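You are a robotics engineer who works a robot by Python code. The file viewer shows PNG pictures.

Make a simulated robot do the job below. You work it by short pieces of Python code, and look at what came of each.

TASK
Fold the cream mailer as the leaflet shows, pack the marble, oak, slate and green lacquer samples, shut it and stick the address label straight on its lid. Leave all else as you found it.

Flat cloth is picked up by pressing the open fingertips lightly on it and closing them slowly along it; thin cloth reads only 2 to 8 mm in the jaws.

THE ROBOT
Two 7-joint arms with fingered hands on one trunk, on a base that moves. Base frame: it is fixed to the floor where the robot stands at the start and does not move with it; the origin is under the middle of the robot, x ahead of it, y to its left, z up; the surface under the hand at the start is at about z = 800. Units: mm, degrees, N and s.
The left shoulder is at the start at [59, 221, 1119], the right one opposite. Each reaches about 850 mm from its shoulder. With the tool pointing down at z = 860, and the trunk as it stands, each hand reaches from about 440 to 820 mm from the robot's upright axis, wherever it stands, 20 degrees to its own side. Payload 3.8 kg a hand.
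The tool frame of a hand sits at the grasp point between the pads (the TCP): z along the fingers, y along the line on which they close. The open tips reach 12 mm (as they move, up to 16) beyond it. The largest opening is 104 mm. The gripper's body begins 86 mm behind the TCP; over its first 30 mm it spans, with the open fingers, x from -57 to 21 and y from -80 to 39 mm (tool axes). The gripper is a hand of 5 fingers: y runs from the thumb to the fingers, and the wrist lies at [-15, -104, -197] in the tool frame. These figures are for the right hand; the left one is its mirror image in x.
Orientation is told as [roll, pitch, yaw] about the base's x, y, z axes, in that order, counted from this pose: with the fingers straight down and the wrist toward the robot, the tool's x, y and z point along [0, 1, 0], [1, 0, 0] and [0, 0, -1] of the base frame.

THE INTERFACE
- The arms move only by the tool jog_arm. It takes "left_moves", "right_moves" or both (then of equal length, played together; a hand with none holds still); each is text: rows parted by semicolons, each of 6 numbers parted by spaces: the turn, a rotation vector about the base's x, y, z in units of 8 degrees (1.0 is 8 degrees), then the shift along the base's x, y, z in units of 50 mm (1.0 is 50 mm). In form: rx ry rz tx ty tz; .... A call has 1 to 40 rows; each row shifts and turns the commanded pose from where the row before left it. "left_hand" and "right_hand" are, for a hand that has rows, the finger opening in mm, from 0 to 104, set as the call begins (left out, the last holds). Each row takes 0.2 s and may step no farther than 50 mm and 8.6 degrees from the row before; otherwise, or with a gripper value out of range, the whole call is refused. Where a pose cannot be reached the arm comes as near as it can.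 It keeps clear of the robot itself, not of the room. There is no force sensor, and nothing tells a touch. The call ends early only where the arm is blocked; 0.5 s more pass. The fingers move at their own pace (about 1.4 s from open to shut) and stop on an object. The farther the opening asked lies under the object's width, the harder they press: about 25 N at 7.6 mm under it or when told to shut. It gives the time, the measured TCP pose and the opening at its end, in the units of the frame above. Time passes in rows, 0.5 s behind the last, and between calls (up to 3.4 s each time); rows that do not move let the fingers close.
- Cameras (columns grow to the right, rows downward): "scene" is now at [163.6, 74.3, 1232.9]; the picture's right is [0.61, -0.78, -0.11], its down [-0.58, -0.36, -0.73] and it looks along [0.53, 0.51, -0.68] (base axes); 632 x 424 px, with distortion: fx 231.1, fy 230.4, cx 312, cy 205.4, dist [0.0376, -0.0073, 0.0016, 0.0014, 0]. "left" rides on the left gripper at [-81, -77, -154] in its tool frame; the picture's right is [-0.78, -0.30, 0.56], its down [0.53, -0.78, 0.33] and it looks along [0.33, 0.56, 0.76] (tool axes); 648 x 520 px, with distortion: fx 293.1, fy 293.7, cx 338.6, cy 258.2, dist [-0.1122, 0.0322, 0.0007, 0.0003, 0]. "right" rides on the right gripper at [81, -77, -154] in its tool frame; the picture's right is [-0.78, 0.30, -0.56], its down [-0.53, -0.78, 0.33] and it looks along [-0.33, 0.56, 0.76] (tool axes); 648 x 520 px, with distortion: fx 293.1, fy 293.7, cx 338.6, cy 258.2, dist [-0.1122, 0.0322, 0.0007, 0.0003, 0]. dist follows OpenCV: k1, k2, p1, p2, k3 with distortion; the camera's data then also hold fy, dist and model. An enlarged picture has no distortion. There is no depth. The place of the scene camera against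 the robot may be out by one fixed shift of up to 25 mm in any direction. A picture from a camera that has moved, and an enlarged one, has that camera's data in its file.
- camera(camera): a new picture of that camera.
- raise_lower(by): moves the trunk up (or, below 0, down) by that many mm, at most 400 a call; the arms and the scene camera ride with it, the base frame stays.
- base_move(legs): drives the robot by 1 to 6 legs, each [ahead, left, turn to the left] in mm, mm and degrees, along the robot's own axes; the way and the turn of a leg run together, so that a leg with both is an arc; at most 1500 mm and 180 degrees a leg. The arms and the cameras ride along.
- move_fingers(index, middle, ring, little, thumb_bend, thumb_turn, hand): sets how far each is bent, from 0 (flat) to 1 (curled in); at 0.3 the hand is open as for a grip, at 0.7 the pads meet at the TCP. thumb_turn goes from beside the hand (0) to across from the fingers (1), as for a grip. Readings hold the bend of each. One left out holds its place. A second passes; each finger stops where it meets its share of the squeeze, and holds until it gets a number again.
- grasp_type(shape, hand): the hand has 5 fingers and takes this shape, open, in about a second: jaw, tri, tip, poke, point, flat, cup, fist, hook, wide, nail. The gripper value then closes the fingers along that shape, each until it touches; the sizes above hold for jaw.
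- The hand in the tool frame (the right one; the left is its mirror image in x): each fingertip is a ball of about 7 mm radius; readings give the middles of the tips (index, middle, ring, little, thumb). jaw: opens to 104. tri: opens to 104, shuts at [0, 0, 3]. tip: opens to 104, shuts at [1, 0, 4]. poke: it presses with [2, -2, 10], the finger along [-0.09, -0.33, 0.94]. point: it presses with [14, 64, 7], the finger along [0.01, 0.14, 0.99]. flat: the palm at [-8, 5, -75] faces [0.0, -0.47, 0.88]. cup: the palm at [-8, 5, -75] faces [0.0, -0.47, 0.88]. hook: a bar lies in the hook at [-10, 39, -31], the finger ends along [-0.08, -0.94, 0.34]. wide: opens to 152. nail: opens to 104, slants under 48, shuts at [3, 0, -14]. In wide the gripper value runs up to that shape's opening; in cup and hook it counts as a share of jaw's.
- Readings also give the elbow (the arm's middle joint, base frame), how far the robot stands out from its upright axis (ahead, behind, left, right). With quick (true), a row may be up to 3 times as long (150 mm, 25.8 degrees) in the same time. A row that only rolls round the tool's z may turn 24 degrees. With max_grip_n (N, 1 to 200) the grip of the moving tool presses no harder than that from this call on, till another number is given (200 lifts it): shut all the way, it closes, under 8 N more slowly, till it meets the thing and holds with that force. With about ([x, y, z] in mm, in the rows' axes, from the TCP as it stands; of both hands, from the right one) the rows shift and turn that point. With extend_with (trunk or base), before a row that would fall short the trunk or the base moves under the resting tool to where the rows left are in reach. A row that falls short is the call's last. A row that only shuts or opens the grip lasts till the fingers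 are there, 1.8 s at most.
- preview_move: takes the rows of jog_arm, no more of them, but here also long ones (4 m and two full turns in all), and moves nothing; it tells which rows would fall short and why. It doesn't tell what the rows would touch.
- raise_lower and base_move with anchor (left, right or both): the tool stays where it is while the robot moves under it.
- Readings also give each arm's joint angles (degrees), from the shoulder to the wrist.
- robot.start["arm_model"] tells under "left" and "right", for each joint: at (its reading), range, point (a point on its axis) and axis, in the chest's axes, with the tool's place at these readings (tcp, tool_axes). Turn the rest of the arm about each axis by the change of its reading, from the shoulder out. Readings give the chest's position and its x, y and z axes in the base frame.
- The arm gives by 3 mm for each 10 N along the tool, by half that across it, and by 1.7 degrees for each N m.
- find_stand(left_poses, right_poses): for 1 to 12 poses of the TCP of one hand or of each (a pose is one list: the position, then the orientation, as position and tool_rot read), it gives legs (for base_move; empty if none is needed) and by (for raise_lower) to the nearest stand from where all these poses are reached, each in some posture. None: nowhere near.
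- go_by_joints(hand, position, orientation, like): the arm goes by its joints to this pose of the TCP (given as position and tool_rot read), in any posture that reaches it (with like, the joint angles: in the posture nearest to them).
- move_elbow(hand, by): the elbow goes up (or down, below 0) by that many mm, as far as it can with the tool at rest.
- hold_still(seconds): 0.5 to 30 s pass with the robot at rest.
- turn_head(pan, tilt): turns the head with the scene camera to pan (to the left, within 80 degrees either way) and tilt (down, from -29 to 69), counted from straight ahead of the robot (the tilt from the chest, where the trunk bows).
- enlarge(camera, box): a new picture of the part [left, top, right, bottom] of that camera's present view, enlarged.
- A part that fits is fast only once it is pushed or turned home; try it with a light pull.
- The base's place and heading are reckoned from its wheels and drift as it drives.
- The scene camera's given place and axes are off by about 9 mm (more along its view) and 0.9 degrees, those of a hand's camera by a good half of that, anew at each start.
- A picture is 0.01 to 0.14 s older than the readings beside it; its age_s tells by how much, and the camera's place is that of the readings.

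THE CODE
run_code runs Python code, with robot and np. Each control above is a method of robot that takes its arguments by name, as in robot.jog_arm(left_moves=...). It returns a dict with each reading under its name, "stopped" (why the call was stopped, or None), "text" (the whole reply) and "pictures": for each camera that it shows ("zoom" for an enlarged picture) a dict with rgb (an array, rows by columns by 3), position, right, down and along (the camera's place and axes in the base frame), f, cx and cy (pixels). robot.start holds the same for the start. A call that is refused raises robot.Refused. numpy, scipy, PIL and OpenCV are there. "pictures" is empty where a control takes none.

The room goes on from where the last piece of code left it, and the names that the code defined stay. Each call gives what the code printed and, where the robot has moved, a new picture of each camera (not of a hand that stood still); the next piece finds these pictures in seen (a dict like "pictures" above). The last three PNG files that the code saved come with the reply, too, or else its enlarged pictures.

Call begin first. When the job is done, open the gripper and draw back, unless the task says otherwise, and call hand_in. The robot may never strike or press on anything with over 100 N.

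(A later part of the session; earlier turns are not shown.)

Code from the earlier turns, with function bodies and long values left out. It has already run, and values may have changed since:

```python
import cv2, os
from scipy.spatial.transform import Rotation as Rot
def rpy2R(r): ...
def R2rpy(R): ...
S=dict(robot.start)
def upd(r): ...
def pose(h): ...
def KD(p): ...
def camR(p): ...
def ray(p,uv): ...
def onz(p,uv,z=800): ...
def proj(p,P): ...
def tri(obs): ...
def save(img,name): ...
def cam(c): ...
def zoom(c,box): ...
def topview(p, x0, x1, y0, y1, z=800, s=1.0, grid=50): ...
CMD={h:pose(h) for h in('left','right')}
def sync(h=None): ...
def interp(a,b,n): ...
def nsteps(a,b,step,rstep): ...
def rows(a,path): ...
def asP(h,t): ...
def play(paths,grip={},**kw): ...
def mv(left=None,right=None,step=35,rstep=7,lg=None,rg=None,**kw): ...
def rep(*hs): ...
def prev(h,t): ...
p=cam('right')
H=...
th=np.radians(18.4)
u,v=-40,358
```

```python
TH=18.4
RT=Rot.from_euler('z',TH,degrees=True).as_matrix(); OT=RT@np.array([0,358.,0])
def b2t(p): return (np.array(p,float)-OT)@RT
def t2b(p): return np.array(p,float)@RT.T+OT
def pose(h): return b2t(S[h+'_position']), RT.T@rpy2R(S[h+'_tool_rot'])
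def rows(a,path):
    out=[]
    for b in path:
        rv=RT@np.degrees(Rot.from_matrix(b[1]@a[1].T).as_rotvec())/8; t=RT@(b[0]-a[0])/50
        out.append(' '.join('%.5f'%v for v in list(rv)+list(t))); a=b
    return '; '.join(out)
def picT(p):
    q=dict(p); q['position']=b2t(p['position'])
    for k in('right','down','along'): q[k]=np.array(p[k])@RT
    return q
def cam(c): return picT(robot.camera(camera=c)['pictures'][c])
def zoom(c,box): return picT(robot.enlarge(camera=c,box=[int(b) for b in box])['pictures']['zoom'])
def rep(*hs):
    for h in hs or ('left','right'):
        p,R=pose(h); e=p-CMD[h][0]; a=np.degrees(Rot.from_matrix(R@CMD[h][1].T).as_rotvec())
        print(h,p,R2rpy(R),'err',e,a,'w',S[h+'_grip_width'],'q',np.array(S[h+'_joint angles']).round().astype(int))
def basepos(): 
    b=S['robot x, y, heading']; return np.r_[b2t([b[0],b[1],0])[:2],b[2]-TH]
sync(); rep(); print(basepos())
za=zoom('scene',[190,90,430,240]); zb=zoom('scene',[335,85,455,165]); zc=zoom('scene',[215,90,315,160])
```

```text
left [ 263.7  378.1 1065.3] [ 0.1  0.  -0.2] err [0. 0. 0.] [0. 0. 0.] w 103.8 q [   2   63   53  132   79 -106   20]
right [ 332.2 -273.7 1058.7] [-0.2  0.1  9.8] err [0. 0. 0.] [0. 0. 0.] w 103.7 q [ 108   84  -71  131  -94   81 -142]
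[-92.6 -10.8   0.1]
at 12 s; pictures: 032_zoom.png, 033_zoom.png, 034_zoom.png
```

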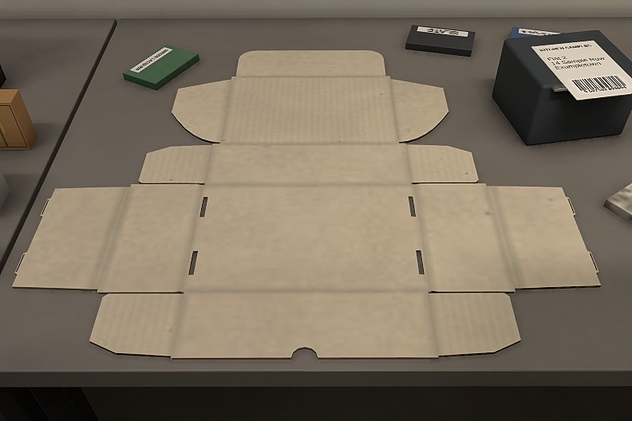

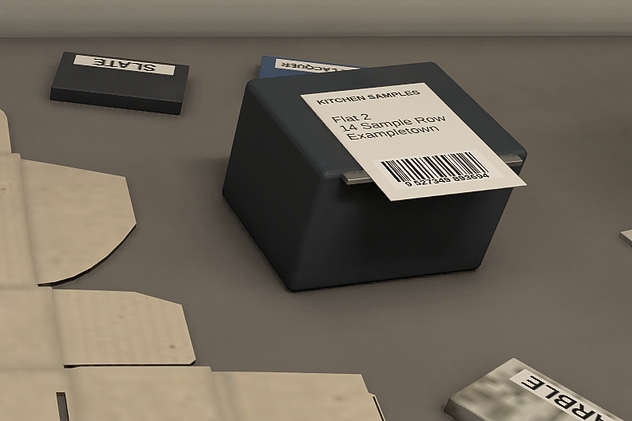

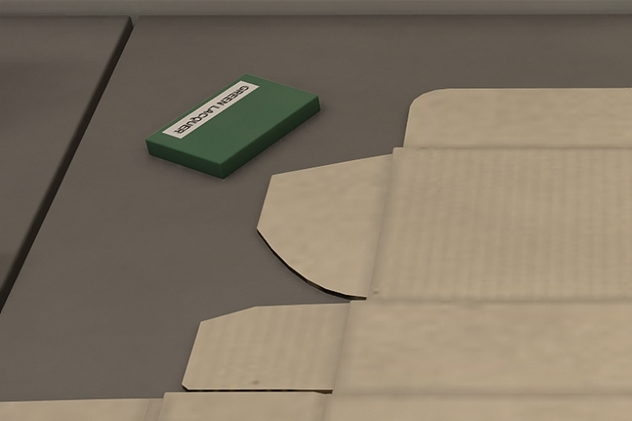

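```python
AM=robot.start['arm_model']
def chest():
    return b2t(S['chest position']), RT.T@np.array(S['chest axes']).T
def fk_c(h,q):
    m=AM[h]; R=np.eye(3); t=np.zeros(3); pts=[];axs=[]
    for i in range(7):
        a=np.array(m['axis'][i]);a=a/np.linalg.norm(a);p=np.array(m['point'][i])
        pts.append(R@p+t);axs.append(R@a)
        Ri=Rot.from_rotvec(a*np.radians(q[i]-m['at'][i])).as_matrix()
        t=R@(p-Ri@p)+t; R=R@Ri
    return R@np.array(m['tcp'])+t, R@np.array(m['tool_axes']).T, np.array(pts),np.array(axs)
def fk(h,q,ch=None):
    c,Rc=ch or chest(); p,R,pts,axs=fk_c(h,q)
    return Rc@p+c,Rc@R,pts@Rc.T+c,axs@Rc.T
for h in('left','right'):
    p,R,pts,_=fk(h,S[h+'_joint angles']); print(h,p,R2rpy(R),pose(h)[0]); print(pts); print((pts-p)@R)
print(chest())
def ik(h,p,R,q0,ch=None,it=60,margin=3,center=0.0):
    ch=ch or chest()
    rg=np.array(AM[h]['range']);lo=rg[:,0]+margin;hi=rg[:,1]-margin
    q=np.clip(np.array(q0,float),lo,hi)
    for k in range(it):
        pp,RR,pts,axs=fk(h,q,ch)
        e=np.r_[(p-pp)/300,Rot.from_matrix(R@RR.T).as_rotvec()]
        if np.linalg.norm(e)<1e-3 and (center==0 or k>25): break
        J=np.r_[np.cross(axs,pp-pts).T/300,axs.T]
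        W=np.ones(7)
        for _ in range(3):
            Jw=J*W
            Jp=Jw.T@np.linalg.inv(Jw@Jw.T+0.002*np.eye(6))
            dq=Jp@e
            if center and k<25:
                g=-center*np.radians(q-(lo+hi)/2)*(np.abs(q-(lo+hi)/2)/((hi-lo)/2))**2*W
                dq=dq+g-Jp@(Jw@g)
            qn=q+np.degrees(dq)
            bad=((qn<lo)&(q<=lo+1e-6)|(qn>hi)&(q>=hi-1e-6))&(W>0)
            if not bad.any():break
            W[bad]=0
        s=min(1,0.4/np.abs(dq).max()) if np.abs(dq).max()>0 else 1
        q=np.clip(q+np.degrees(dq)*s,lo,hi)
    pp,RR,pts,_=fk(h,q,ch)
    return q,np.linalg.norm(pp-p),np.degrees(np.linalg.norm(Rot.from_matrix(R@RR.T).as_rotvec())),pts
```

```text
left [ 262.3  379.1 1065.7] [ 0.2  0.1 -0.3] [ 263.7  378.1 1065.3]
[[ -38.9  138.2 1121.8]
 [ -38.7  207.3 1121.9]
 [ -43.9  285.6 1083. ]
 [ -35.6  478.9 1010.8]
 [  34.9  469.9 1093.5]
 [ 158.3  394.1 1263.2]
 [ 191.3  394.1 1219.2]]
[[-242.3 -300.1  -56.3]
 [-173.2 -300.3  -56.2]
 [ -95.  -305.8  -17.1]
 [  98.2 -298.4   55.6]
 [  89.7 -227.9  -27.2]
 [  15.  -104.4 -197.3]
 [  15.   -71.3 -153.3]]
right [ 331.7 -273.3 1060.4] [-0.2  0.   9.9] [ 332.2 -273.7 1058.7]
[[ -39.6 -165.9 1121.8]
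 [ -39.8 -234.9 1121.8]
 [ -31.4 -322.2 1122.9]
 [  14.5 -522.9 1139.2]
 [  97.  -467.1 1183.3]
 [ 231.3 -305.2 1257.8]
 [ 264.  -299.7 1213.8]]
[[ 169.3 -347.4  -62. ]
 [ 101.4 -359.4  -61.7]
 [  14.  -366.1  -62.5]
 [-191.8 -355.5  -78. ]
 [-151.1 -264.5 -122.3]
 [ -15.  -104.5 -197.3]
 [ -15.   -71.3 -153.3]]
(array([ -78.4,  -13.6, 1128.3]), array([[ 1. ,  0. ,  0.2],
       [-0. ,  1. , -0. ],
       [-0.2,  0. ,  1. ]]))
at 12 s; pictures: none, as the robot has not moved
```

```python
r=mv(left=([420,200,1000],[0,0,-20]),right=([420,-200,1000],[0,0,20]))
V1={c:cam(c) for c in('left','right','scene')}
save(topview(V1['left'],360,960,-330,330,s=1.6,grid=50),'a.png')
save(topview(V1['right'],360,960,-330,330,s=1.6,grid=50),'b.png')
```

```text
left [ 419.6  200.  1000.4] [ -0.1  -0.1 -19.8] err [-0.4 -0.   0.4] [-0.1 -0.1  0.2] w 103.8 q [-21 122  34 117  96 -44  32]
right [ 418.9 -199.9 1001.9] [ 0.   0.2 19.9] err [-1.1  0.1  1.9] [-0.1  0.2 -0.1] w 103.7 q [  99   65  -76  117 -104   71 -146]
at 14 s; pictures: scene, right, left, a.png, b.png
```

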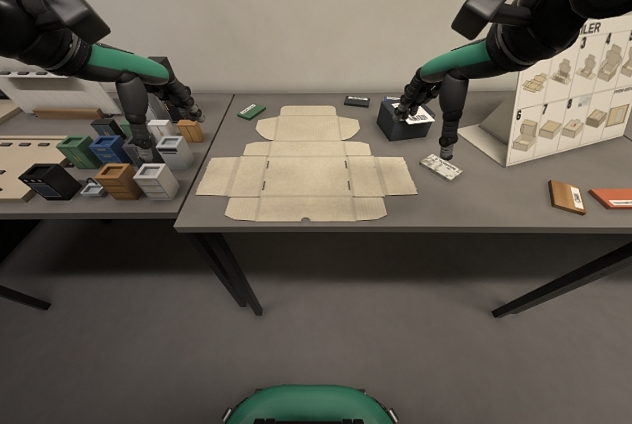

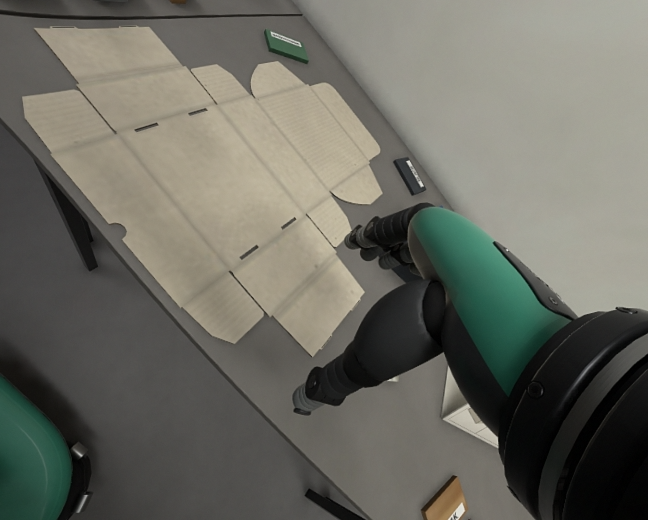

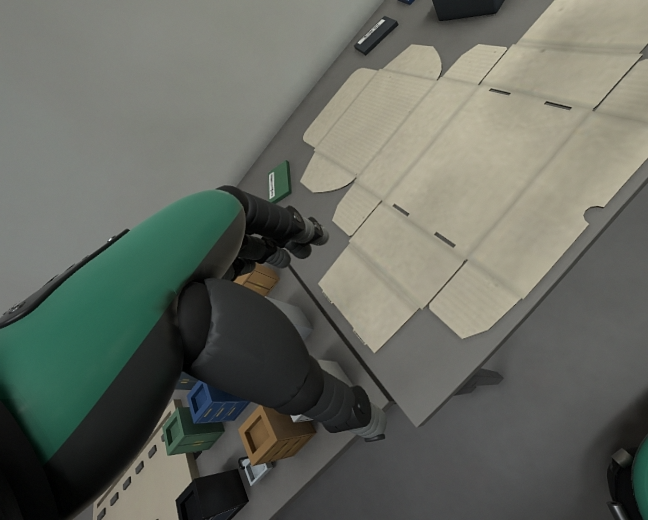

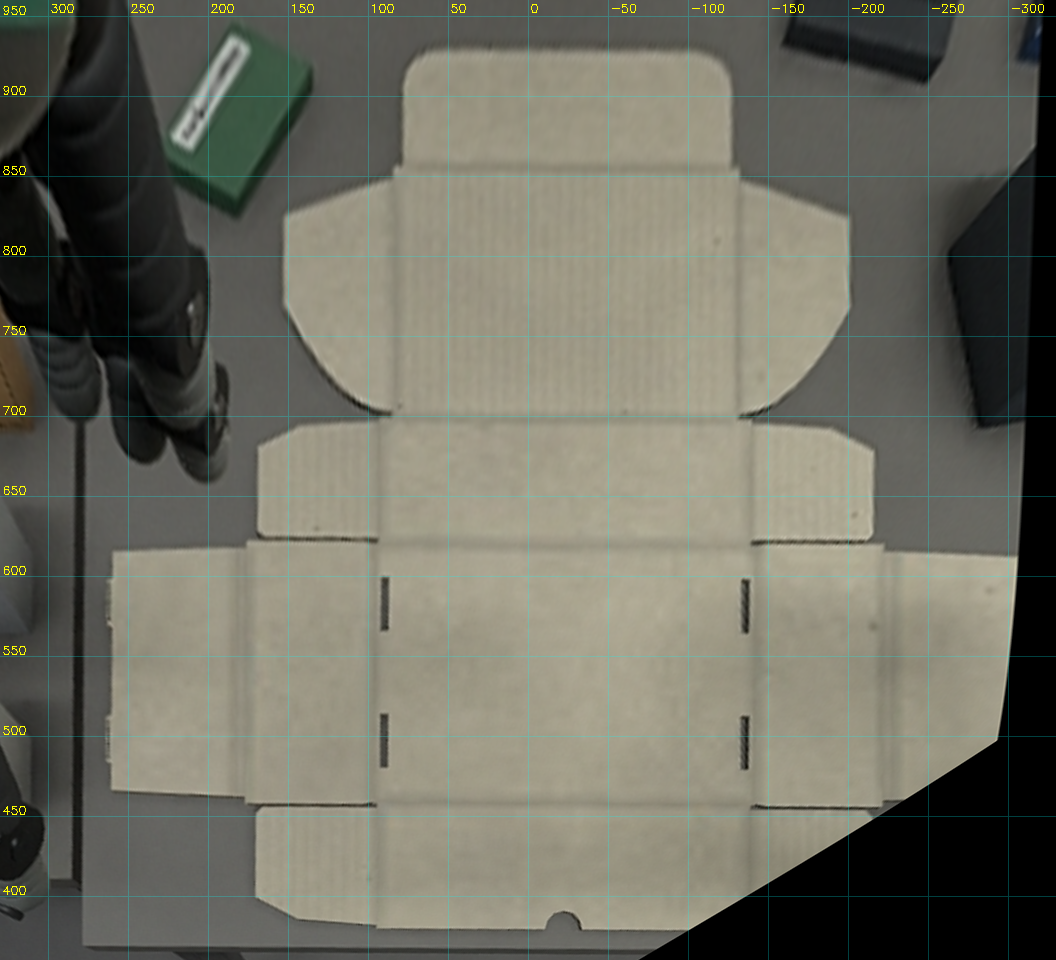

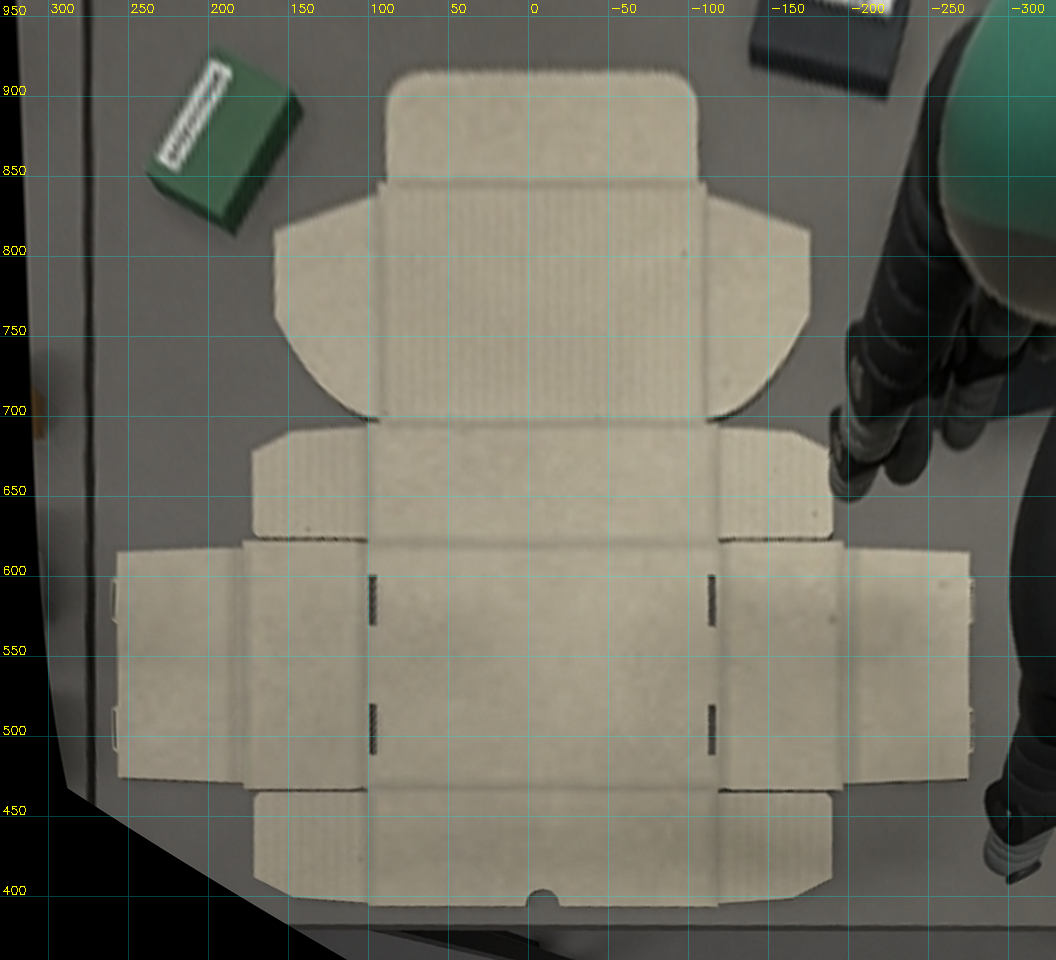

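```python
CAL=[]
def grab(hs=('left','right')):
    for h in hs: CAL.append((h,cam(h),pose(h)))
grab()
for (x,y,z,rr,pp,yy) in [(480,200,930,0,0,30),(520,150,900,0,5,45),(470,170,960,-15,15,10),(400,160,930,10,-15,15),(540,170,1040,0,10,50),(440,130,1050,15,0,25)]:
    r=mv(left=([x,y,z],[-rr,pp,-yy]),right=([x,-y,z],[rr,pp,yy]))
    upd(robot.hold_still(seconds=0.5))
    grab()
save(np.vstack([np.hstack([cv2.resize(CAL[2*i+j][1]['rgb'],None,fx=.4,fy=.4) for i in range(1,7)]) for j in(0,1)]),'a.png')
```

```text
left [478.3 200.  930.2] [  0.1  -0.1 -29.9] err [-1.7 -0.   0.2] [ 0.  -0.1  0.1] w 103.8 q [-40 128  39 102 105 -33  10]
right [ 479.5 -199.7  932.3] [-0.1 -0.1 30. ] err [-0.5  0.3  2.3] [-0.  -0.1 -0. ] w 103.7 q [  92   58  -79  102 -103   59 -164]
left [506.8 166.1 910.2] [  0.1   3.2 -40. ] err [-13.2  16.1  10.2] [-1.1 -1.4  5. ] w 103.8 q [-52 136  49  89 116 -37  -8]
right [ 499.1 -176.9  917.3] [-0.4  2.5 36. ] err [-20.9 -26.9  17.3] [ 1.3 -2.2 -9. ] w 103.7 q [ 104   51  -95   93  -93   53 -172]
left [455.5 186.3 969.4] [15.5 12.1 -5.7] err [-14.5  16.3   9.4] [ 0.1 -2.9  4.2] w 103.8 q [-42 140  51 102  87 -67  46]
right [ 447.5 -197.1  977.1] [-16.2   9.8   2.3] err [-22.5 -27.1  17.1] [-0.6 -5.3 -7.4] w 103.7 q [ 117   45 -100  104 -108   85 -129]
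left [384.7 176.5 940.8] [-11.4 -15.8  -9.4] err [-15.3  16.5  10.8] [-1.5 -0.5  5.2] w 103.8 q [-40  98  42 136  47 -40  68]
right [ 377.9 -185.9  946.5] [ 12.6 -16.3   5.6] err [-22.1 -25.9  16.5] [ 2.7 -0.8 -8.7] w 103.7 q [ 105   81 -100  139 -138   49 -106]
left [ 505.   186.1 1034.1] [ -0.3   4.5 -40.1] err [-35.   16.1  -5.9] [-4.1 -3.7  9.9] w 103.8 q [-46 134  59  83 120 -56 -12]
right [ 489.2 -193.8 1033.6] [ 0.4  1.6 34.3] err [-50.8 -23.8  -6.4] [  6.   -6.  -15.7] w 103.7 q [ 106   53  -82   93  -89   68 -173]
left [ 404.4  145.7 1045.4] [-17.   -2.7 -14. ] err [-35.6  15.7  -4.6] [-2.8 -1.9 10.9] w 103.8 q [-26 116  48 119 101 -46  42]
right [ 388.3 -153.4 1043.2] [17.8 -3.9  7.7] err [-51.7 -23.4  -6.8] [  3.8  -3.  -17.2] w 103.7 q [ 109   70  -81  126 -100   64 -121]
at 27 s; pictures: scene, right, left, a.png
```

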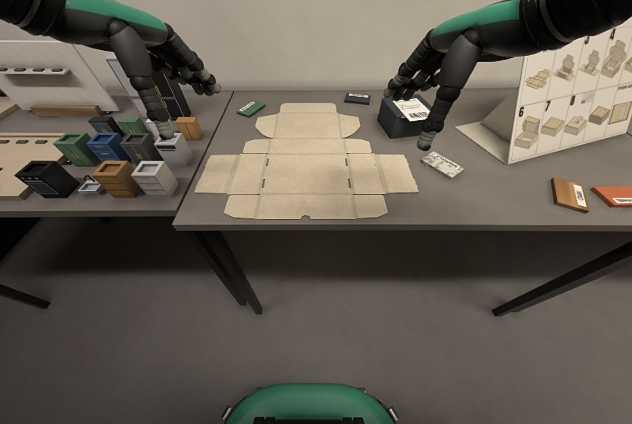

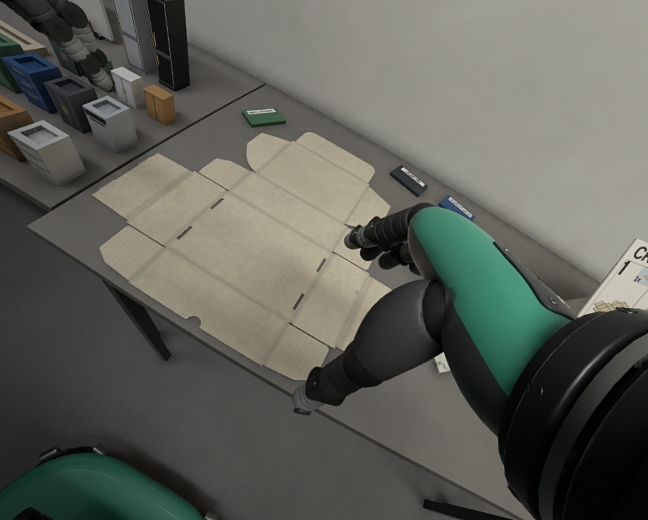

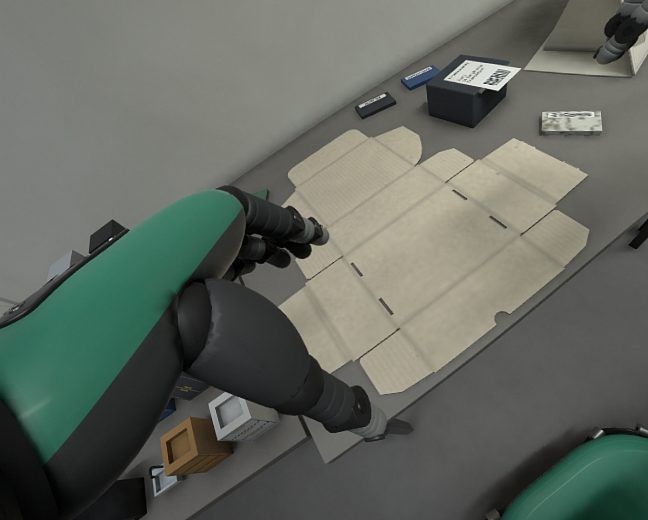

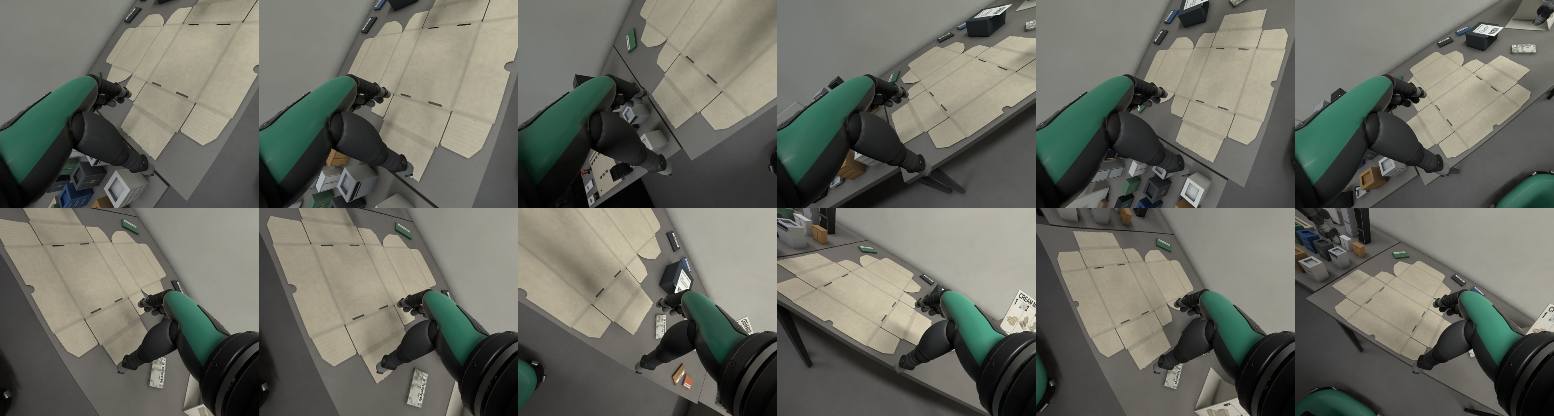

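```python
print(r['text'][:300], r['text'][-500:])
sync()
from scipy.optimize import least_squares
def tv(p,z=800): return topview(p,360,960,-330,330,z=z,s=2,grid=0)
def uv2P(c,r_,z=800): return np.array([960-r_/2,330-c/2,z])
ref=cv2.cvtColor(tv(CAL[1][1]),cv2.COLOR_RGB2GRAY)
feats=[(586,97),(504,97),(586,-114),(504,-114),(400,-9),(467,171),(467,-190),(623,173),(697,98),(697,-113),(616,257),(474,257),(616,-275),(473,-275),(815,158),(815,-176),(843,92),(843,-109),(410,171),(410,-190),(910,83),(910,-100),(467,101),(467,-119),(623,101),(623,-119)]
def match(ref,img,f,rad=36,sr=60):
    r0=int((960-f[0])*2);c0=int((330-f[1])*2)
    T=ref[r0-rad:r0+rad+1,c0-rad:c0+rad+1]
    imp=cv2.copyMakeBorder(img,200,200,200,200,cv2.BORDER_CONSTANT)
    W=imp[200+r0-rad-sr:200+r0+rad+sr+1,200+c0-rad-sr:200+c0+rad+sr+1]
    m=cv2.matchTemplate(W,T,cv2.TM_CCOEFF_NORMED);_,sc,_,(a,b)=cv2.minMaxLoc(m)
    if a in(0,m.shape[1]-1) or b in(0,m.shape[0]-1): return None
    da=0.5*(m[b,a-1]-m[b,a+1])/(m[b,a-1]-2*m[b,a]+m[b,a+1]);db=0.5*(m[b-1,a]-m[b+1,a])/(m[b-1,a]-2*m[b,a]+m[b+1,a])
    return sc,c0+a+da-sr,r0+b+db-sr
def corr(p,x):
    q=dict(p);C=camR(p) # rows right,down,along
    q['position']=p['position']+x[:3]@C
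    C2=Rot.from_rotvec(np.radians(x[3:6])).as_matrix()@C
    q['right'],q['down'],q['along']=C2
    return q
XC={'left':np.zeros(6),'right':np.zeros(6),'scene':np.zeros(6)}
Z0=800
for it in range(2):
    obs=[]
    for i,(h,p,_) in enumerate(CAL):
        pc=corr(p,XC[h])
        g=cv2.cvtColor(tv(pc,Z0),cv2.COLOR_RGB2GRAY)
        if it==1 and i==0:
            ref=cv2.cvtColor(tv(corr(CAL[1][1],XC['right']),Z0),cv2.COLOR_RGB2GRAY); feats=[tuple(f) for f in FP]
        for j,f in enumerate(feats):
            m=match(ref,g,f,sr=60 if it==0 else 14)
            if m and m[0]>0.85:
                uv=proj(pc,uv2P(m[1],m[2],Z0))[0]
                if 8<uv[0]<640 and 8<uv[1]<512: obs.append((i,j,uv))
    def res(x):
        xc={'left':x[:6],'right':x[6:12]};z=x[12];F=x[13:].reshape(-1,2);out=[]
        for i,(h,p,_) in enumerate(CAL):
            o=[(j,uv) for ii,j,uv in obs if ii==i]
            if not o: continue
            P=np.c_[F[[j for j,_ in o]],np.full(len(o),z)]
            out.append((proj(corr(p,xc[h]),P)-np.array([uv for _,uv in o])).ravel())
        return np.r_[np.concatenate(out),x[:3]/10,x[3:6]/1.5,x[6:9]/10,x[9:12]/1.5,(F-np.array(feats)).ravel()/300]
    x0=np.r_[XC['left'],XC['right'],Z0,np.array(feats,float).ravel()]
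    s=least_squares(res,x0,loss='soft_l1',f_scale=0.7)
    XC['left'],XC['right'],Z0,FP=s.x[:6],s.x[6:12],s.x[12],s.x[13:].reshape(-1,2)
    print(len(obs),np.median(np.abs(s.fun)),np.round(s.x[:13],2).tolist())
print(FP)
```

```text
time_s: 26.7
left_position: [224.7, 605.6, 1045.4]
left_tool_rot: [-17.0, -2.7, 4.4]
left_grip_width: 103.8
left_shape: jaw
left_bend: [0.3, 0.3, 0.3, 0.3, 0.3, 0.97]
left_fingertips: [[-5.7, 58.3, 2.2], [10.6, 60.0, 3.2], [28.1, 60.1, 0.2], [43.2, 56.9, -18.8], [-0.2, -59.1, 1.9]]
left_joint angles 9, 69.5, -80.8, 126.0, -99.6, 64.0, -121.1]
right_elbow: [125.4, -107.0, 1144.3]
left joints allow a turn about the tool's z of: [150.0, -120.0]
right joints allow a turn about the tool's z of: [320.0, -30.0]
trunk travel left (down, up): [-202.0, 254.0]
robot x, y, heading: [-197.5, 300.2, 18.5]
stands out: [582.0, 359.0, 551.0, 553.0]
chest position: [-181.4, 302.1, 1125.8]
chest axes: [[0.9352, 0.3087, -0.1735], [-0.3135, 0.9496, 0.0001], [0.1648, 0.0542, 0.9848]]
head pan, tilt: [-0.1, 40.1]
270 0.2749543641329808 [2.13, 1.46, 19.73, 0.08, 0.14, 0.32, 1.14, 0.01, -7.25, 0.08, 0.22, 0.17, 804.26]
268 0.27541745742831836 [1.77, 1.39, 19.68, 0.08, 0.11, 0.29, 0.91, 0.1, -7.14, 0.08, 0.2, 0.14, 804.18]
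[[ 581.4   94.6]
 [ 499.3   94.8]
 [ 581.5 -116.9]
 [ 499.5 -116.8]
 [ 395.4  -11.2]
 [ 462.   170.4]
 [ 462.7 -192.4]
 [ 618.   171.5]
 [ 691.9   96. ]
 [ 691.9 -114.4]
 [ 611.3  257.9]
 [ 469.   259.8]
 [ 612.3 -277.1]
 [ 468.4 -274.9]
 [ 807.9  154.7]
 [ 808.5 -178. ]
 [ 835.5   88.7]
 [ 836.1 -110.9]
 [ 409.5  170.2]
 [ 405.8 -192.4]
 [ 901.2   79.5]
 [ 901.5 -102.8]
 [ 462.4   99.6]
 [ 462.7 -121.6]
 [ 618.5   99.5]
 [ 618.  -121.1]]
at 27 s; pictures: none, as the robot has not moved
```

```python
def rawcam(c): return picT(robot.camera(camera=c)['pictures'][c])
def cam(c): return corr(rawcam(c),XC[c])
def zoom(c,box):
    p=picT(robot.enlarge(camera=c,box=[int(b) for b in box])['pictures']['zoom'])
    return p
z=zoom('right',[130,130,330,290]); p=rawcam('right')
print({k:v for k,v in z.items() if k!='rgb'}); print({k:v for k,v in p.items() if k!='rgb'})
# test focal
def res2(x):
    xc={'left':x[:6],'right':x[6:12]};z=x[12];F=x[15:].reshape(-1,2);out=[]
    for i,(h,p,_) in enumerate(CAL):
        o=[(j,uv) for ii,j,uv in obs if ii==i]
        P=np.c_[F[[j for j,_ in o]],np.full(len(o),z)]
        q=corr(p,xc[h]);k=x[13] if h=='left' else x[14];q['f']*=k;q['fy']*=k
        out.append((proj(q,P)-np.array([uv for _,uv in o])).ravel())
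    return np.r_[np.concatenate(out),(F-np.array(feats)).ravel()/300]
s2=least_squares(res2,np.r_[s.x[:13],1,1,s.x[13:]],loss='soft_l1',f_scale=0.7)
print(np.median(np.abs(s2.fun)),np.round(s2.x[:15],3).tolist())
ims=[]
for h in('left','right'):
    p=cam(h);pp,R=pose(h);T=np.array(S[h+'_fingertips'])@R.T+pp
    im=cv2.resize(p['rgb'],None,fx=3,fy=3,interpolation=cv2.INTER_CUBIC)
    for t,uv in zip(T,proj(p,T)):
        d=(t-p['position'])@p['along']
        cv2.circle(im,tuple(np.int32(uv*3+1)),int(7*293/d*3),(255,0,0),1)
    ims.append(im[600:1380,800:1300])
save(np.hstack(ims),'a.png')
```

```text
{'position': array([ 295.9, -135.2, 1210.5]), 'right': array([ 0.4, -0.9,  0.3]), 'down': array([-0.7, -0.5, -0.5]), 'along': array([ 0.6, -0. , -0.8]), 'f': 879.5, 'cx': 673.6, 'cy': 416.3, 'age_s': 0.117}
{'position': array([ 295.9, -135.2, 1210.5]), 'right': array([ 0.4, -0.9,  0.3]), 'down': array([-0.7, -0.5, -0.5]), 'along': array([ 0.6, -0. , -0.8]), 'f': 293.1, 'cx': 338.6, 'cy': 258.2, 'fy': 293.7, 'dist': array([-0.1,  0. ,  0. ,  0. ,  0. ]), 'model': 'radial', 'age_s': 0.117}
0.2771359986297455 [1.633, 0.845, 20.31, 0.13, 0.086, 0.24, 1.06, 0.687, -9.199, 0.013, 0.221, 0.106, 804.196, 0.998, 1.006]
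at 27 s; pictures: a.png
```

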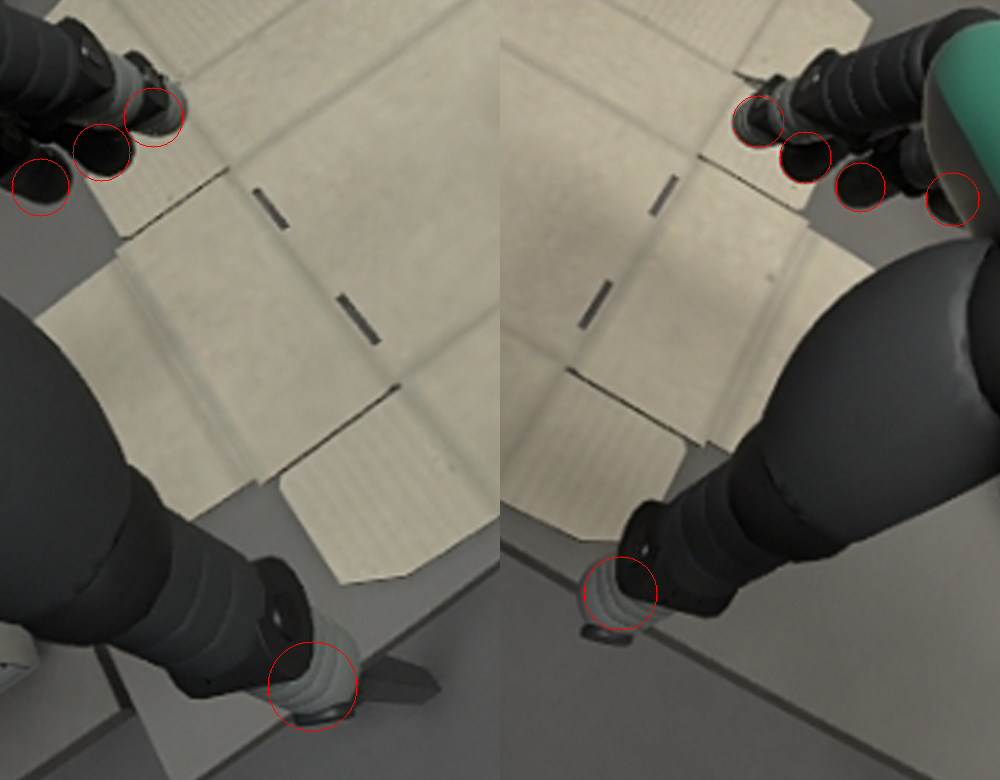

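```python
def zoom(c,box): return corr(picT(robot.enlarge(camera=c,box=[int(b) for b in box])['pictures']['zoom']),XC[c])
zs=zoom('scene',[188,92,428,232])
ref=cv2.cvtColor(tv(corr(CAL[1][1],XC['right']),Z0),cv2.COLOR_RGB2GRAY)
raw=zs
for it in range(2):
    pc=corr(raw,XC['scene']); g=cv2.cvtColor(tv(pc,Z0),cv2.COLOR_RGB2GRAY); o=[]
    for j,f in enumerate(FP):
        m=match(ref,g,f,sr=70 if it==0 else 14)
        if m and m[0]>0.8: o.append((j,proj(pc,uv2P(m[1],m[2],Z0))[0]))
    P=np.c_[FP[[j for j,_ in o]],np.full(len(o),Z0)];U=np.array([u for _,u in o])
    s3=least_squares(lambda x:np.r_[(proj(corr(raw,x),P)-U).ravel(),x[:3]/20,x[3:]/1],XC['scene'],loss='soft_l1')
    XC['scene']=s3.x;print(len(o),np.median(np.abs(s3.fun)),np.round(s3.x,2).tolist())
zr=zoom('right',[85,125,400,385]); zl=zoom('left',[275,120,595,400])
save(topview(zr,370,730,-300,290,z=Z0,s=2.6,grid=20),'a.png')
save(topview(corr(raw,XC['scene']),370,940,-300,290,z=Z0,s=2,grid=20),'b.png')
```

```text
26 0.1516996696018964 [8.75, 4.09, 12.08, 0.0, 0.25, 0.1]
26 0.1425950445209736 [8.79, 4.16, 12.16, -0.01, 0.26, 0.11]
at 27 s; pictures: a.png, b.png
```

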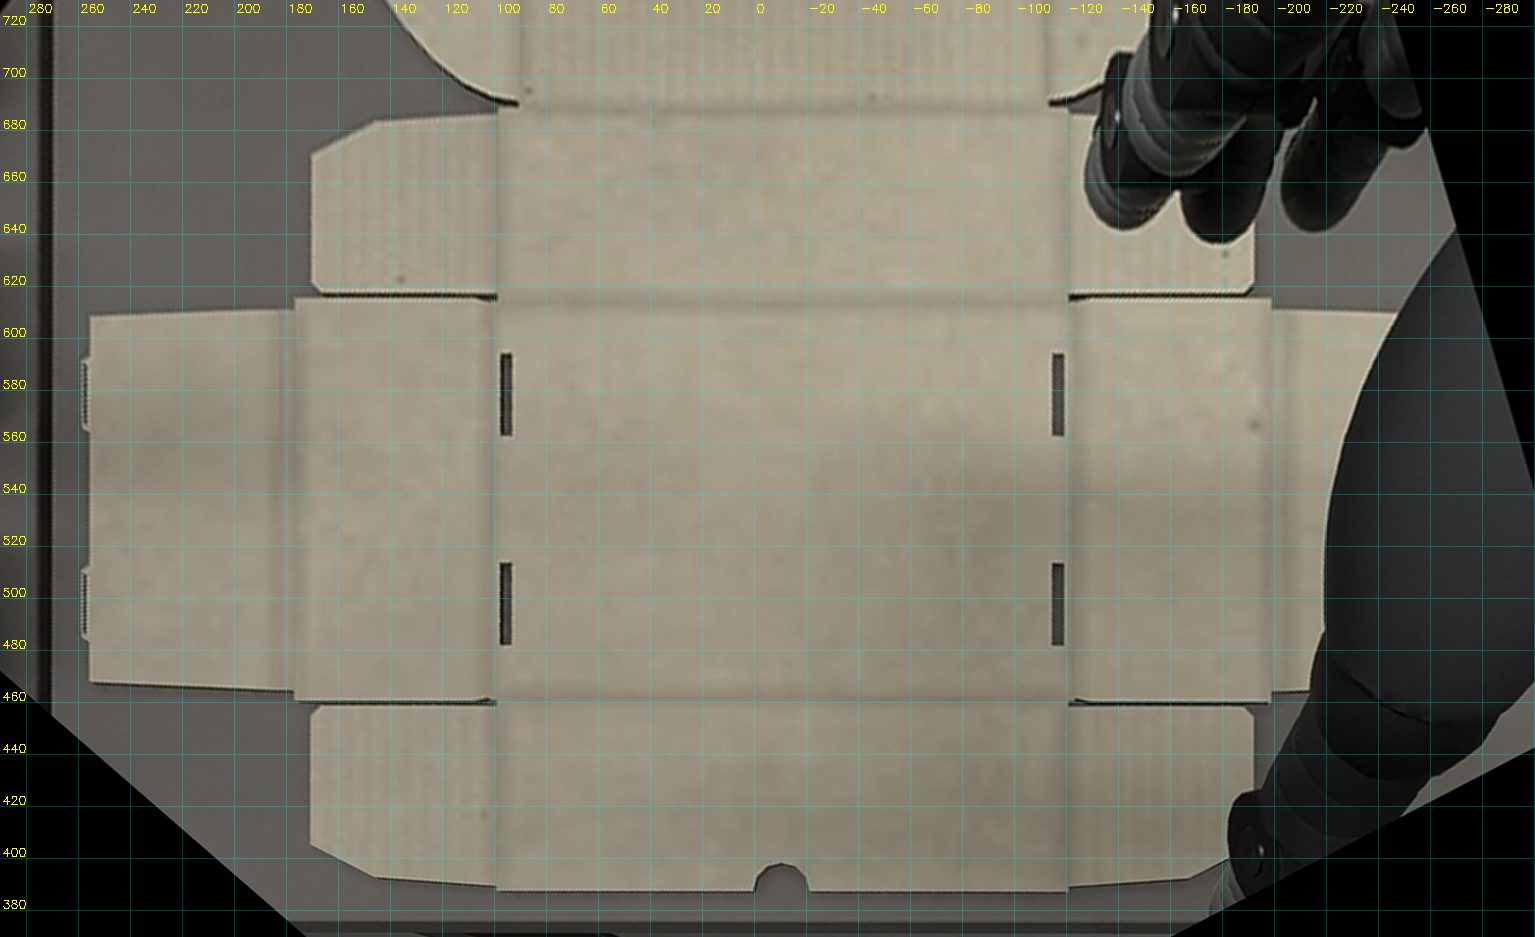

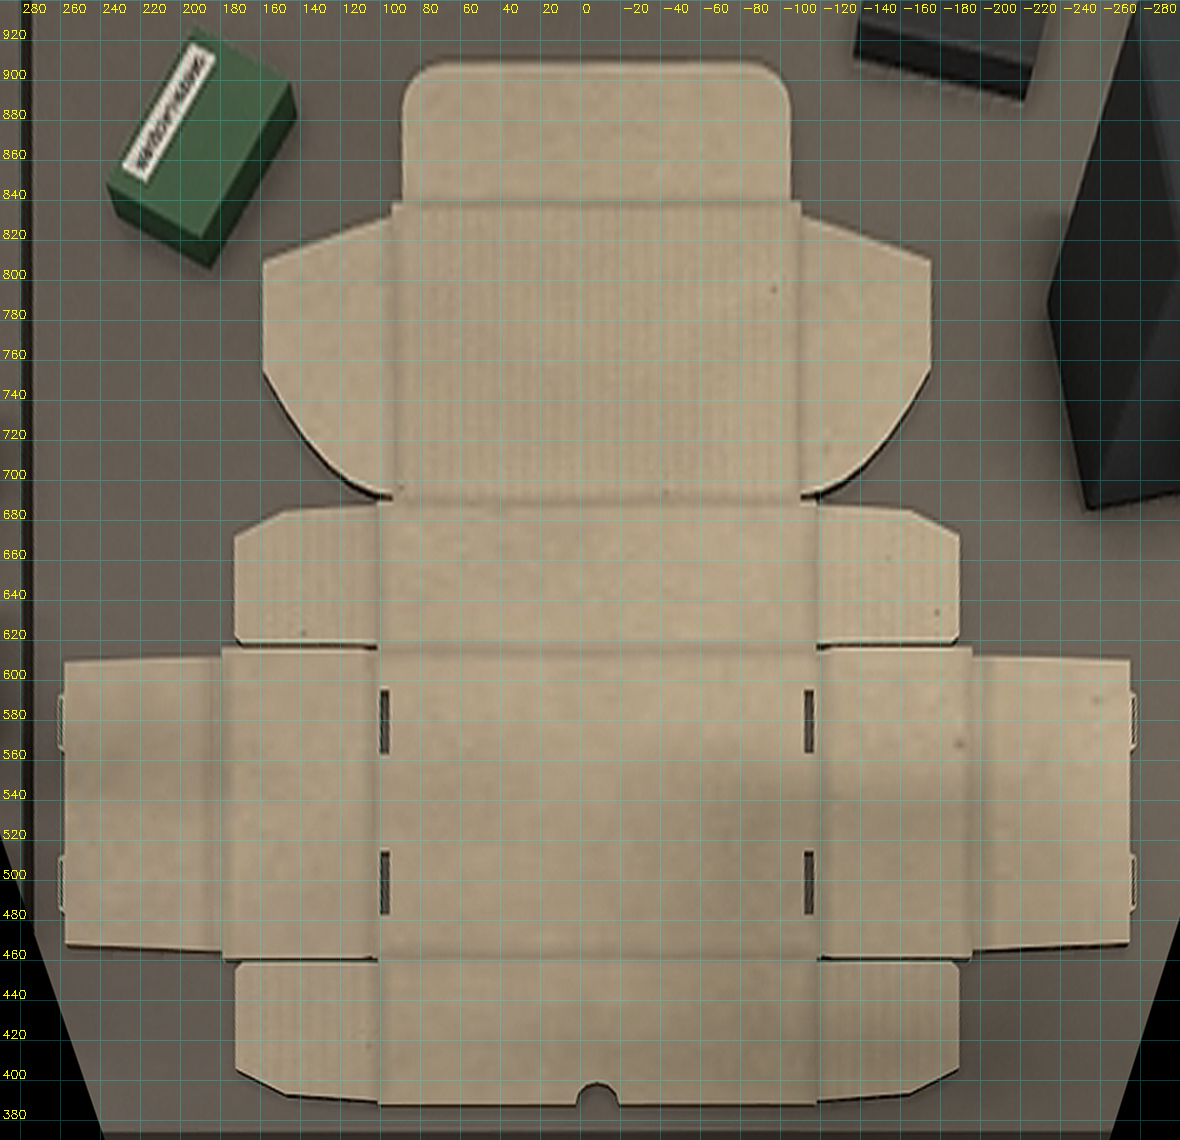

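```python
_play=play
def play(paths,grip={},**kw):
    n=len(next(iter(paths.values())))
    r=None
    for i in range(0,n,40):
        a={}
        for h,p in paths.items():
            a[h+'_moves']=rows(CMD[h],p[i:i+40])
            if grip.get(h) is not None: a[h+'_hand']=float(grip[h])
        r=upd(robot.jog_arm(**a,**kw))
        for h,p in paths.items(): CMD[h]=p[i:i+40][-1]
        extra=[l for l in r['text'].split('\n') if not l.startswith(('time_s','left_','right_','trunk travel','robot x','stands out','chest ','head pan','left joints allow','right joints allow'))]
        if extra: print('NOTE',extra)
        if r.get('stopped') or any('short' in l for l in extra):
            for h in paths: sync(h)
            raise RuntimeError('move cut short')
    return r
print([k for k in r.keys()])
FT={}
for b in [0,0.1,0.2,0.3,0.4,0.5,0.6,0.7,0.85,1.0]:
    r=upd(robot.move_fingers(index=b,middle=b,ring=b,little=b,thumb_bend=0.0,thumb_turn=0.0,hand='right'))
    FT[b]=np.array(r['right_fingertips']); print(b,r['right_bend'],r['right_fingertips'])
r=upd(robot.move_fingers(index=0,middle=0,ring=0,little=0,hand='right'))
TT={}
for tt in [0,0.5,1]:
    for b in [0,0.3,0.5,0.7,1]:
        r=upd(robot.move_fingers(thumb_bend=b,thumb_turn=tt,hand='right'))
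        TT[(tt,b)]=r['right_fingertips'][4]; print(tt,b,r['right_bend'][4:],r['right_fingertips'][4])
```

```text
['stopped', 'text', 'time_s', 'left_position', 'left_tool_rot', 'left_grip_width', 'left_shape', 'left_bend', 'left_fingertips', 'left_joint angles', 'left_elbow', 'right_position', 'right_tool_rot', 'right_grip_width', 'right_shape', 'right_bend', 'right_fingertips', 'right_joint angles', 'right_elbow', "left joints allow a turn about the tool's z of", "right joints allow a turn about the tool's z of", 'trunk travel left (down, up)', 'robot x, y, heading', 'stands out', 'chest position', 'chest axes', 'head pan, tilt', 'pictures']
0 [0.12, 0.06, 0.0, 0.12, 0.16, 0.61] [[10.1, 83.2, -10.6], [-10.7, 98.2, -13.2], [-32.9, 98.0, -24.0], [-50.8, 68.8, -28.5], [54.6, -72.1, -17.1]]
0.1 [0.11, 0.1, 0.1, 0.1, 0.07, 0.23] [[10.6, 84.9, -13.2], [-10.1, 92.0, -7.7], [-31.4, 86.8, -13.2], [-49.4, 71.2, -30.0], [96.1, -59.6, -57.7]]
0.2 [0.2, 0.2, 0.2, 0.19, 0.0, 0.03] [[8.5, 73.0, -3.8], [-10.8, 76.3, 0.6], [-29.2, 73.7, -4.2], [-47.4, 63.5, -24.0], [106.8, -46.9, -88.1]]
0.3 [0.32, 0.3, 0.3, 0.3, 0.04, 0.0] [[5.8, 56.0, 4.2], [-11.1, 58.5, 4.1], [-27.8, 58.7, 0.4], [-44.1, 56.5, -19.0], [107.2, -44.7, -88.8]]
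0.4 [0.38, 0.4, 0.4, 0.39, 0.04, 0.0] [[6.1, 48.9, 4.6], [-10.8, 46.4, 3.8], [-28.6, 47.1, 0.2], [-43.6, 47.2, -14.2], [107.2, -44.7, -88.8]]
0.5 [0.5, 0.5, 0.5, 0.41, 0.04, 0.0] [[6.3, 33.1, 3.5], [-11.5, 32.7, 4.0], [-28.3, 33.4, -0.5], [-45.6, 45.4, -13.1], [107.2, -44.7, -88.8]]
0.6 [0.6, 0.6, 0.6, 0.45, 0.04, 0.0] [[6.9, 20.7, 4.4], [-10.8, 20.7, 3.7], [-27.6, 21.5, -0.5], [-46.0, 38.7, -11.8], [107.2, -44.7, -88.8]]
0.7 [0.69, 0.7, 0.7, 0.55, 0.04, 0.0] [[5.6, 6.9, 3.9], [-11.1, 7.7, 4.7], [-26.7, 7.9, 0.5], [-42.3, 22.8, -9.2], [107.2, -44.7, -88.8]]
0.85 [0.76, 0.81, 0.81, 0.66, 0.03, 0.0] [[4.3, -7.4, -5.4], [-10.5, -11.5, -17.3], [-25.6, -14.3, -19.9], [-41.2, 10.4, -9.7], [107.2, -44.7, -88.8]]
1.0 [0.85, 0.93, 0.92, 0.74, 0.03, 0.0] [[4.4, -17.6, -25.8], [-10.0, -16.4, -45.1], [-22.2, -20.2, -48.0], [-39.3, -2.8, -12.8], [107.2, -44.7, -88.8]]
0 0 [0.03, 0.0] [107.2, -44.7, -88.8]
0 0.3 [0.29, 0.01] [107.8, -27.3, -79.8]
0 0.5 [0.4, 0.09] [100.6, -4.4, -74.8]
0 0.7 [0.33, 0.08] [96.2, 12.1, -68.1]
0 1 [1.0, 0.25] [53.9, 40.8, -52.2]
0.5 0 [0.1, 0.38] [80.6, -66.0, -35.6]
0.5 0.3 [0.3, 0.5] [71.5, -56.1, -20.9]
0.5 0.5 [0.32, 0.58] [68.6, -45.2, -17.4]
0.5 0.7 [0.32, 0.5] [64.2, -21.6, -11.4]
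0.5 1 [0.99, 0.25] [35.9, 34.5, -34.3]
1 0 [0.11, 0.47] [71.9, -70.4, -28.7]
1 0.3 [0.3, 0.98] [0.9, -60.7, 1.9]
1 0.5 [0.32, 1.0] [-1.5, -49.7, 3.3]
1 0.7 [0.32, 1.0] [-1.0, -18.0, 6.6]
1 1 [0.8, 0.84] [5.8, 17.0, -5.0]
at 60 s; pictures: scene, right
```

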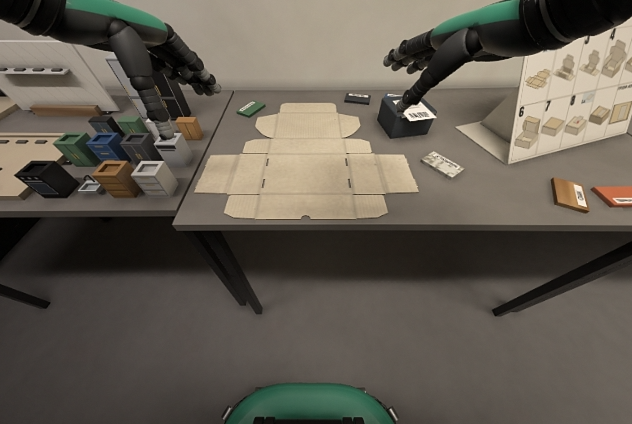

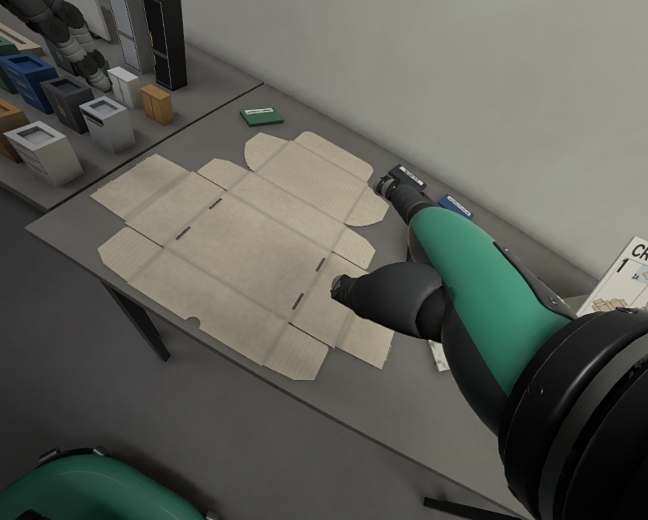

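```python
upd(robot.grasp_type(shape='jaw',hand='right'))
rng=np.random.default_rng(0)
def margin(h,q):
    rg=np.array(AM[h]['range']);return np.minimum(q-rg[:,0],rg[:,1]-q)
def iks(h,p,R,n=14,ch=None):
    R=np.array(R,float); R=rpy2R(R) if R.shape==(3,) else R
    rg=np.array(AM[h]['range']);out=[]
    for i in range(n):
        q,e,a,pts=ik(h,np.array(p,float),R,rng.uniform(rg[:,0],rg[:,1])*0.7+0.3*rg.mean(1),ch=ch,center=0.5,it=60)
        if e<2 and a<1 and not any(np.abs(q-o[0]).max()<20 for o in out): out.append((q,pts[3],margin(h,q).min()))
    return sorted(out,key=lambda o:-o[2])
for yaw in(0,45,90,120):
    print('yaw',yaw)
    for q,el,m in iks('right',[520,-100,850],[0,0,yaw]): print(q.round(),el.round(),round(m))
```

```text
yaw 0
[ 76.  32. -71.  92.  40. -75.  58.] [ 206. -368. 1023.] 40
[ 101.   33. -103.   92. -125.   61. -109.] [ 222. -372. 1119.] 39
[ 59.  23. -47.  92.  24. -84.  43.] [ 184. -329.  951.] 31
yaw 45
[ 67.  32. -53.  83.  64. -66.  -6.] [ 190. -369.  992.] 49
[ 126.   23. -144.   83.  -39.   19.  159.] [ 219. -333. 1221.] 3
[  59.   25.  -40.   83. -125.   73.  169.] [ 182. -343.  958.] 3
yaw 90
[ 89.  26. -82.  55. -66.  71. 112.] [ 234. -335. 1070.] 44
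[ 74.  19. -47.  55.  84. -85. -66.] [ 225. -309. 1011.] 30
yaw 120
at 61 s; pictures: scene, right
```

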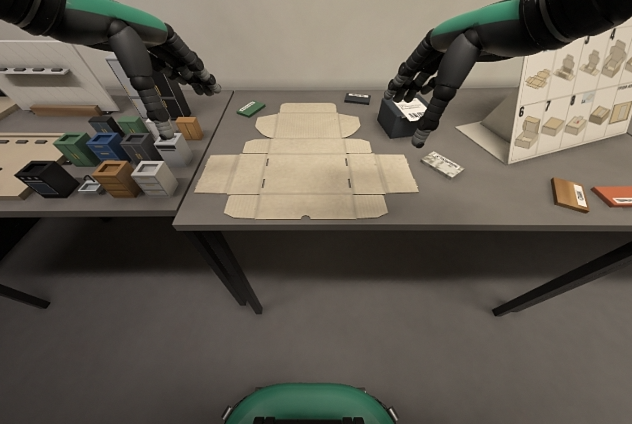

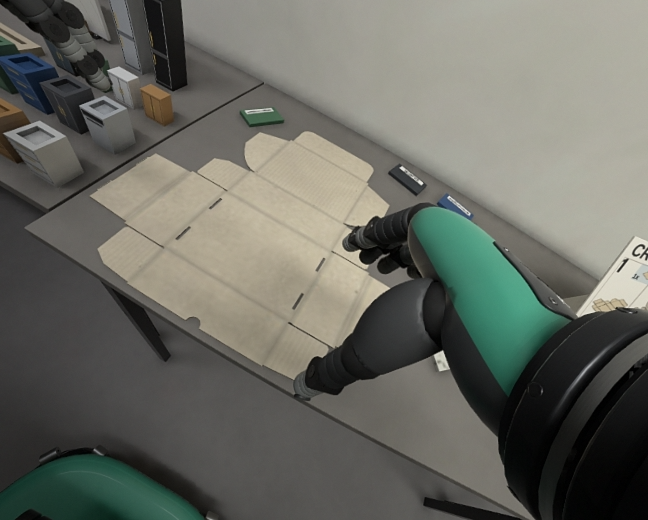

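```python
def gbj(h,p,R,like=None):
    R=np.array(R,float); R=rpy2R(R) if R.shape==(3,) else R
    a=dict(hand=h,position=[float(v) for v in t2b(p)],orientation=[float(v) for v in R2rpy(RT@R)])
    if like is not None: a['like']=[float(v) for v in like]
    r=upd(robot.go_by_joints(**a)); sync(h); rep(h); return r
for h,sg in(('left',1),('right',-1)):
    print(h)
    for q,el,m in iks(h,[400,sg*220,1050],[0,0,-sg*40],n=20): print(q.round(),el.round(),round(m))
```

```text
left
[ 81.  68. -46. 111.  92. -80.   1.] [  92.  470. 1097.] 33
[-20. 113.  43. 111. 115. -56.  -5.] [  49.  468. 1222.] 33
[  2. 144.   5. 111. -16.  35. 143.] [  27.  376. 1350.] 3
right
[ 84.  65. -49. 113.  90. -80.   6.] [ 107. -490. 1098.] 31
[-23. 116.  46. 113. 114. -53.  -0.] [  60. -487. 1233.] 31
[ -1. 144.  11. 113. -22.  34. 150.] [  34. -403. 1349.] 3
at 61 s; pictures: none, as the robot has not moved
```

```python
mv(left=([380,200,1090],None),right=([380,-200,1090],None))
QH=[81,60,-46,111,90,-80,3]
gbj('right',[400,-200,1090],[0,0,35],QH)
gbj('left',[400,200,1090],[0,0,-35],QH)
print(S['left_elbow'],S['right_elbow'],basepos())
```

```text
left [ 380.   199.1 1087.2] [-17.   -2.6 -14.1] err [-0.  -0.9 -2.8] [0. 0. 0.] w 103.8 q [-20 105  51 119 106 -58  33]
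right [ 378.7 -200.7 1090. ] [17.9 -3.8  7.3] err [-1.3 -0.7  0. ] [ 0.1 -0.1 -0.3] w 97.3 q [ 112   75  -76  123  -90   69 -130]
right [ 400.1 -198.9 1090.3] [ 0.1  0.1 35. ] err [0. 0. 0.] [0. 0. 0.] w 97.3 q [ 90  59 -50 111  87 -86  15]
left [ 400.2  198.8 1090.6] [ -0.1  -0.  -34.8] err [0. 0. 0.] [0. 0. 0.] w 103.8 q [-31 113  64 110 109 -65   7]
[-194.4, 800.8, 1207.4] [160.4, -69.3, 1110.5] [-92.6 -10.8   0.1]
at 70 s; pictures: scene, right, left
```

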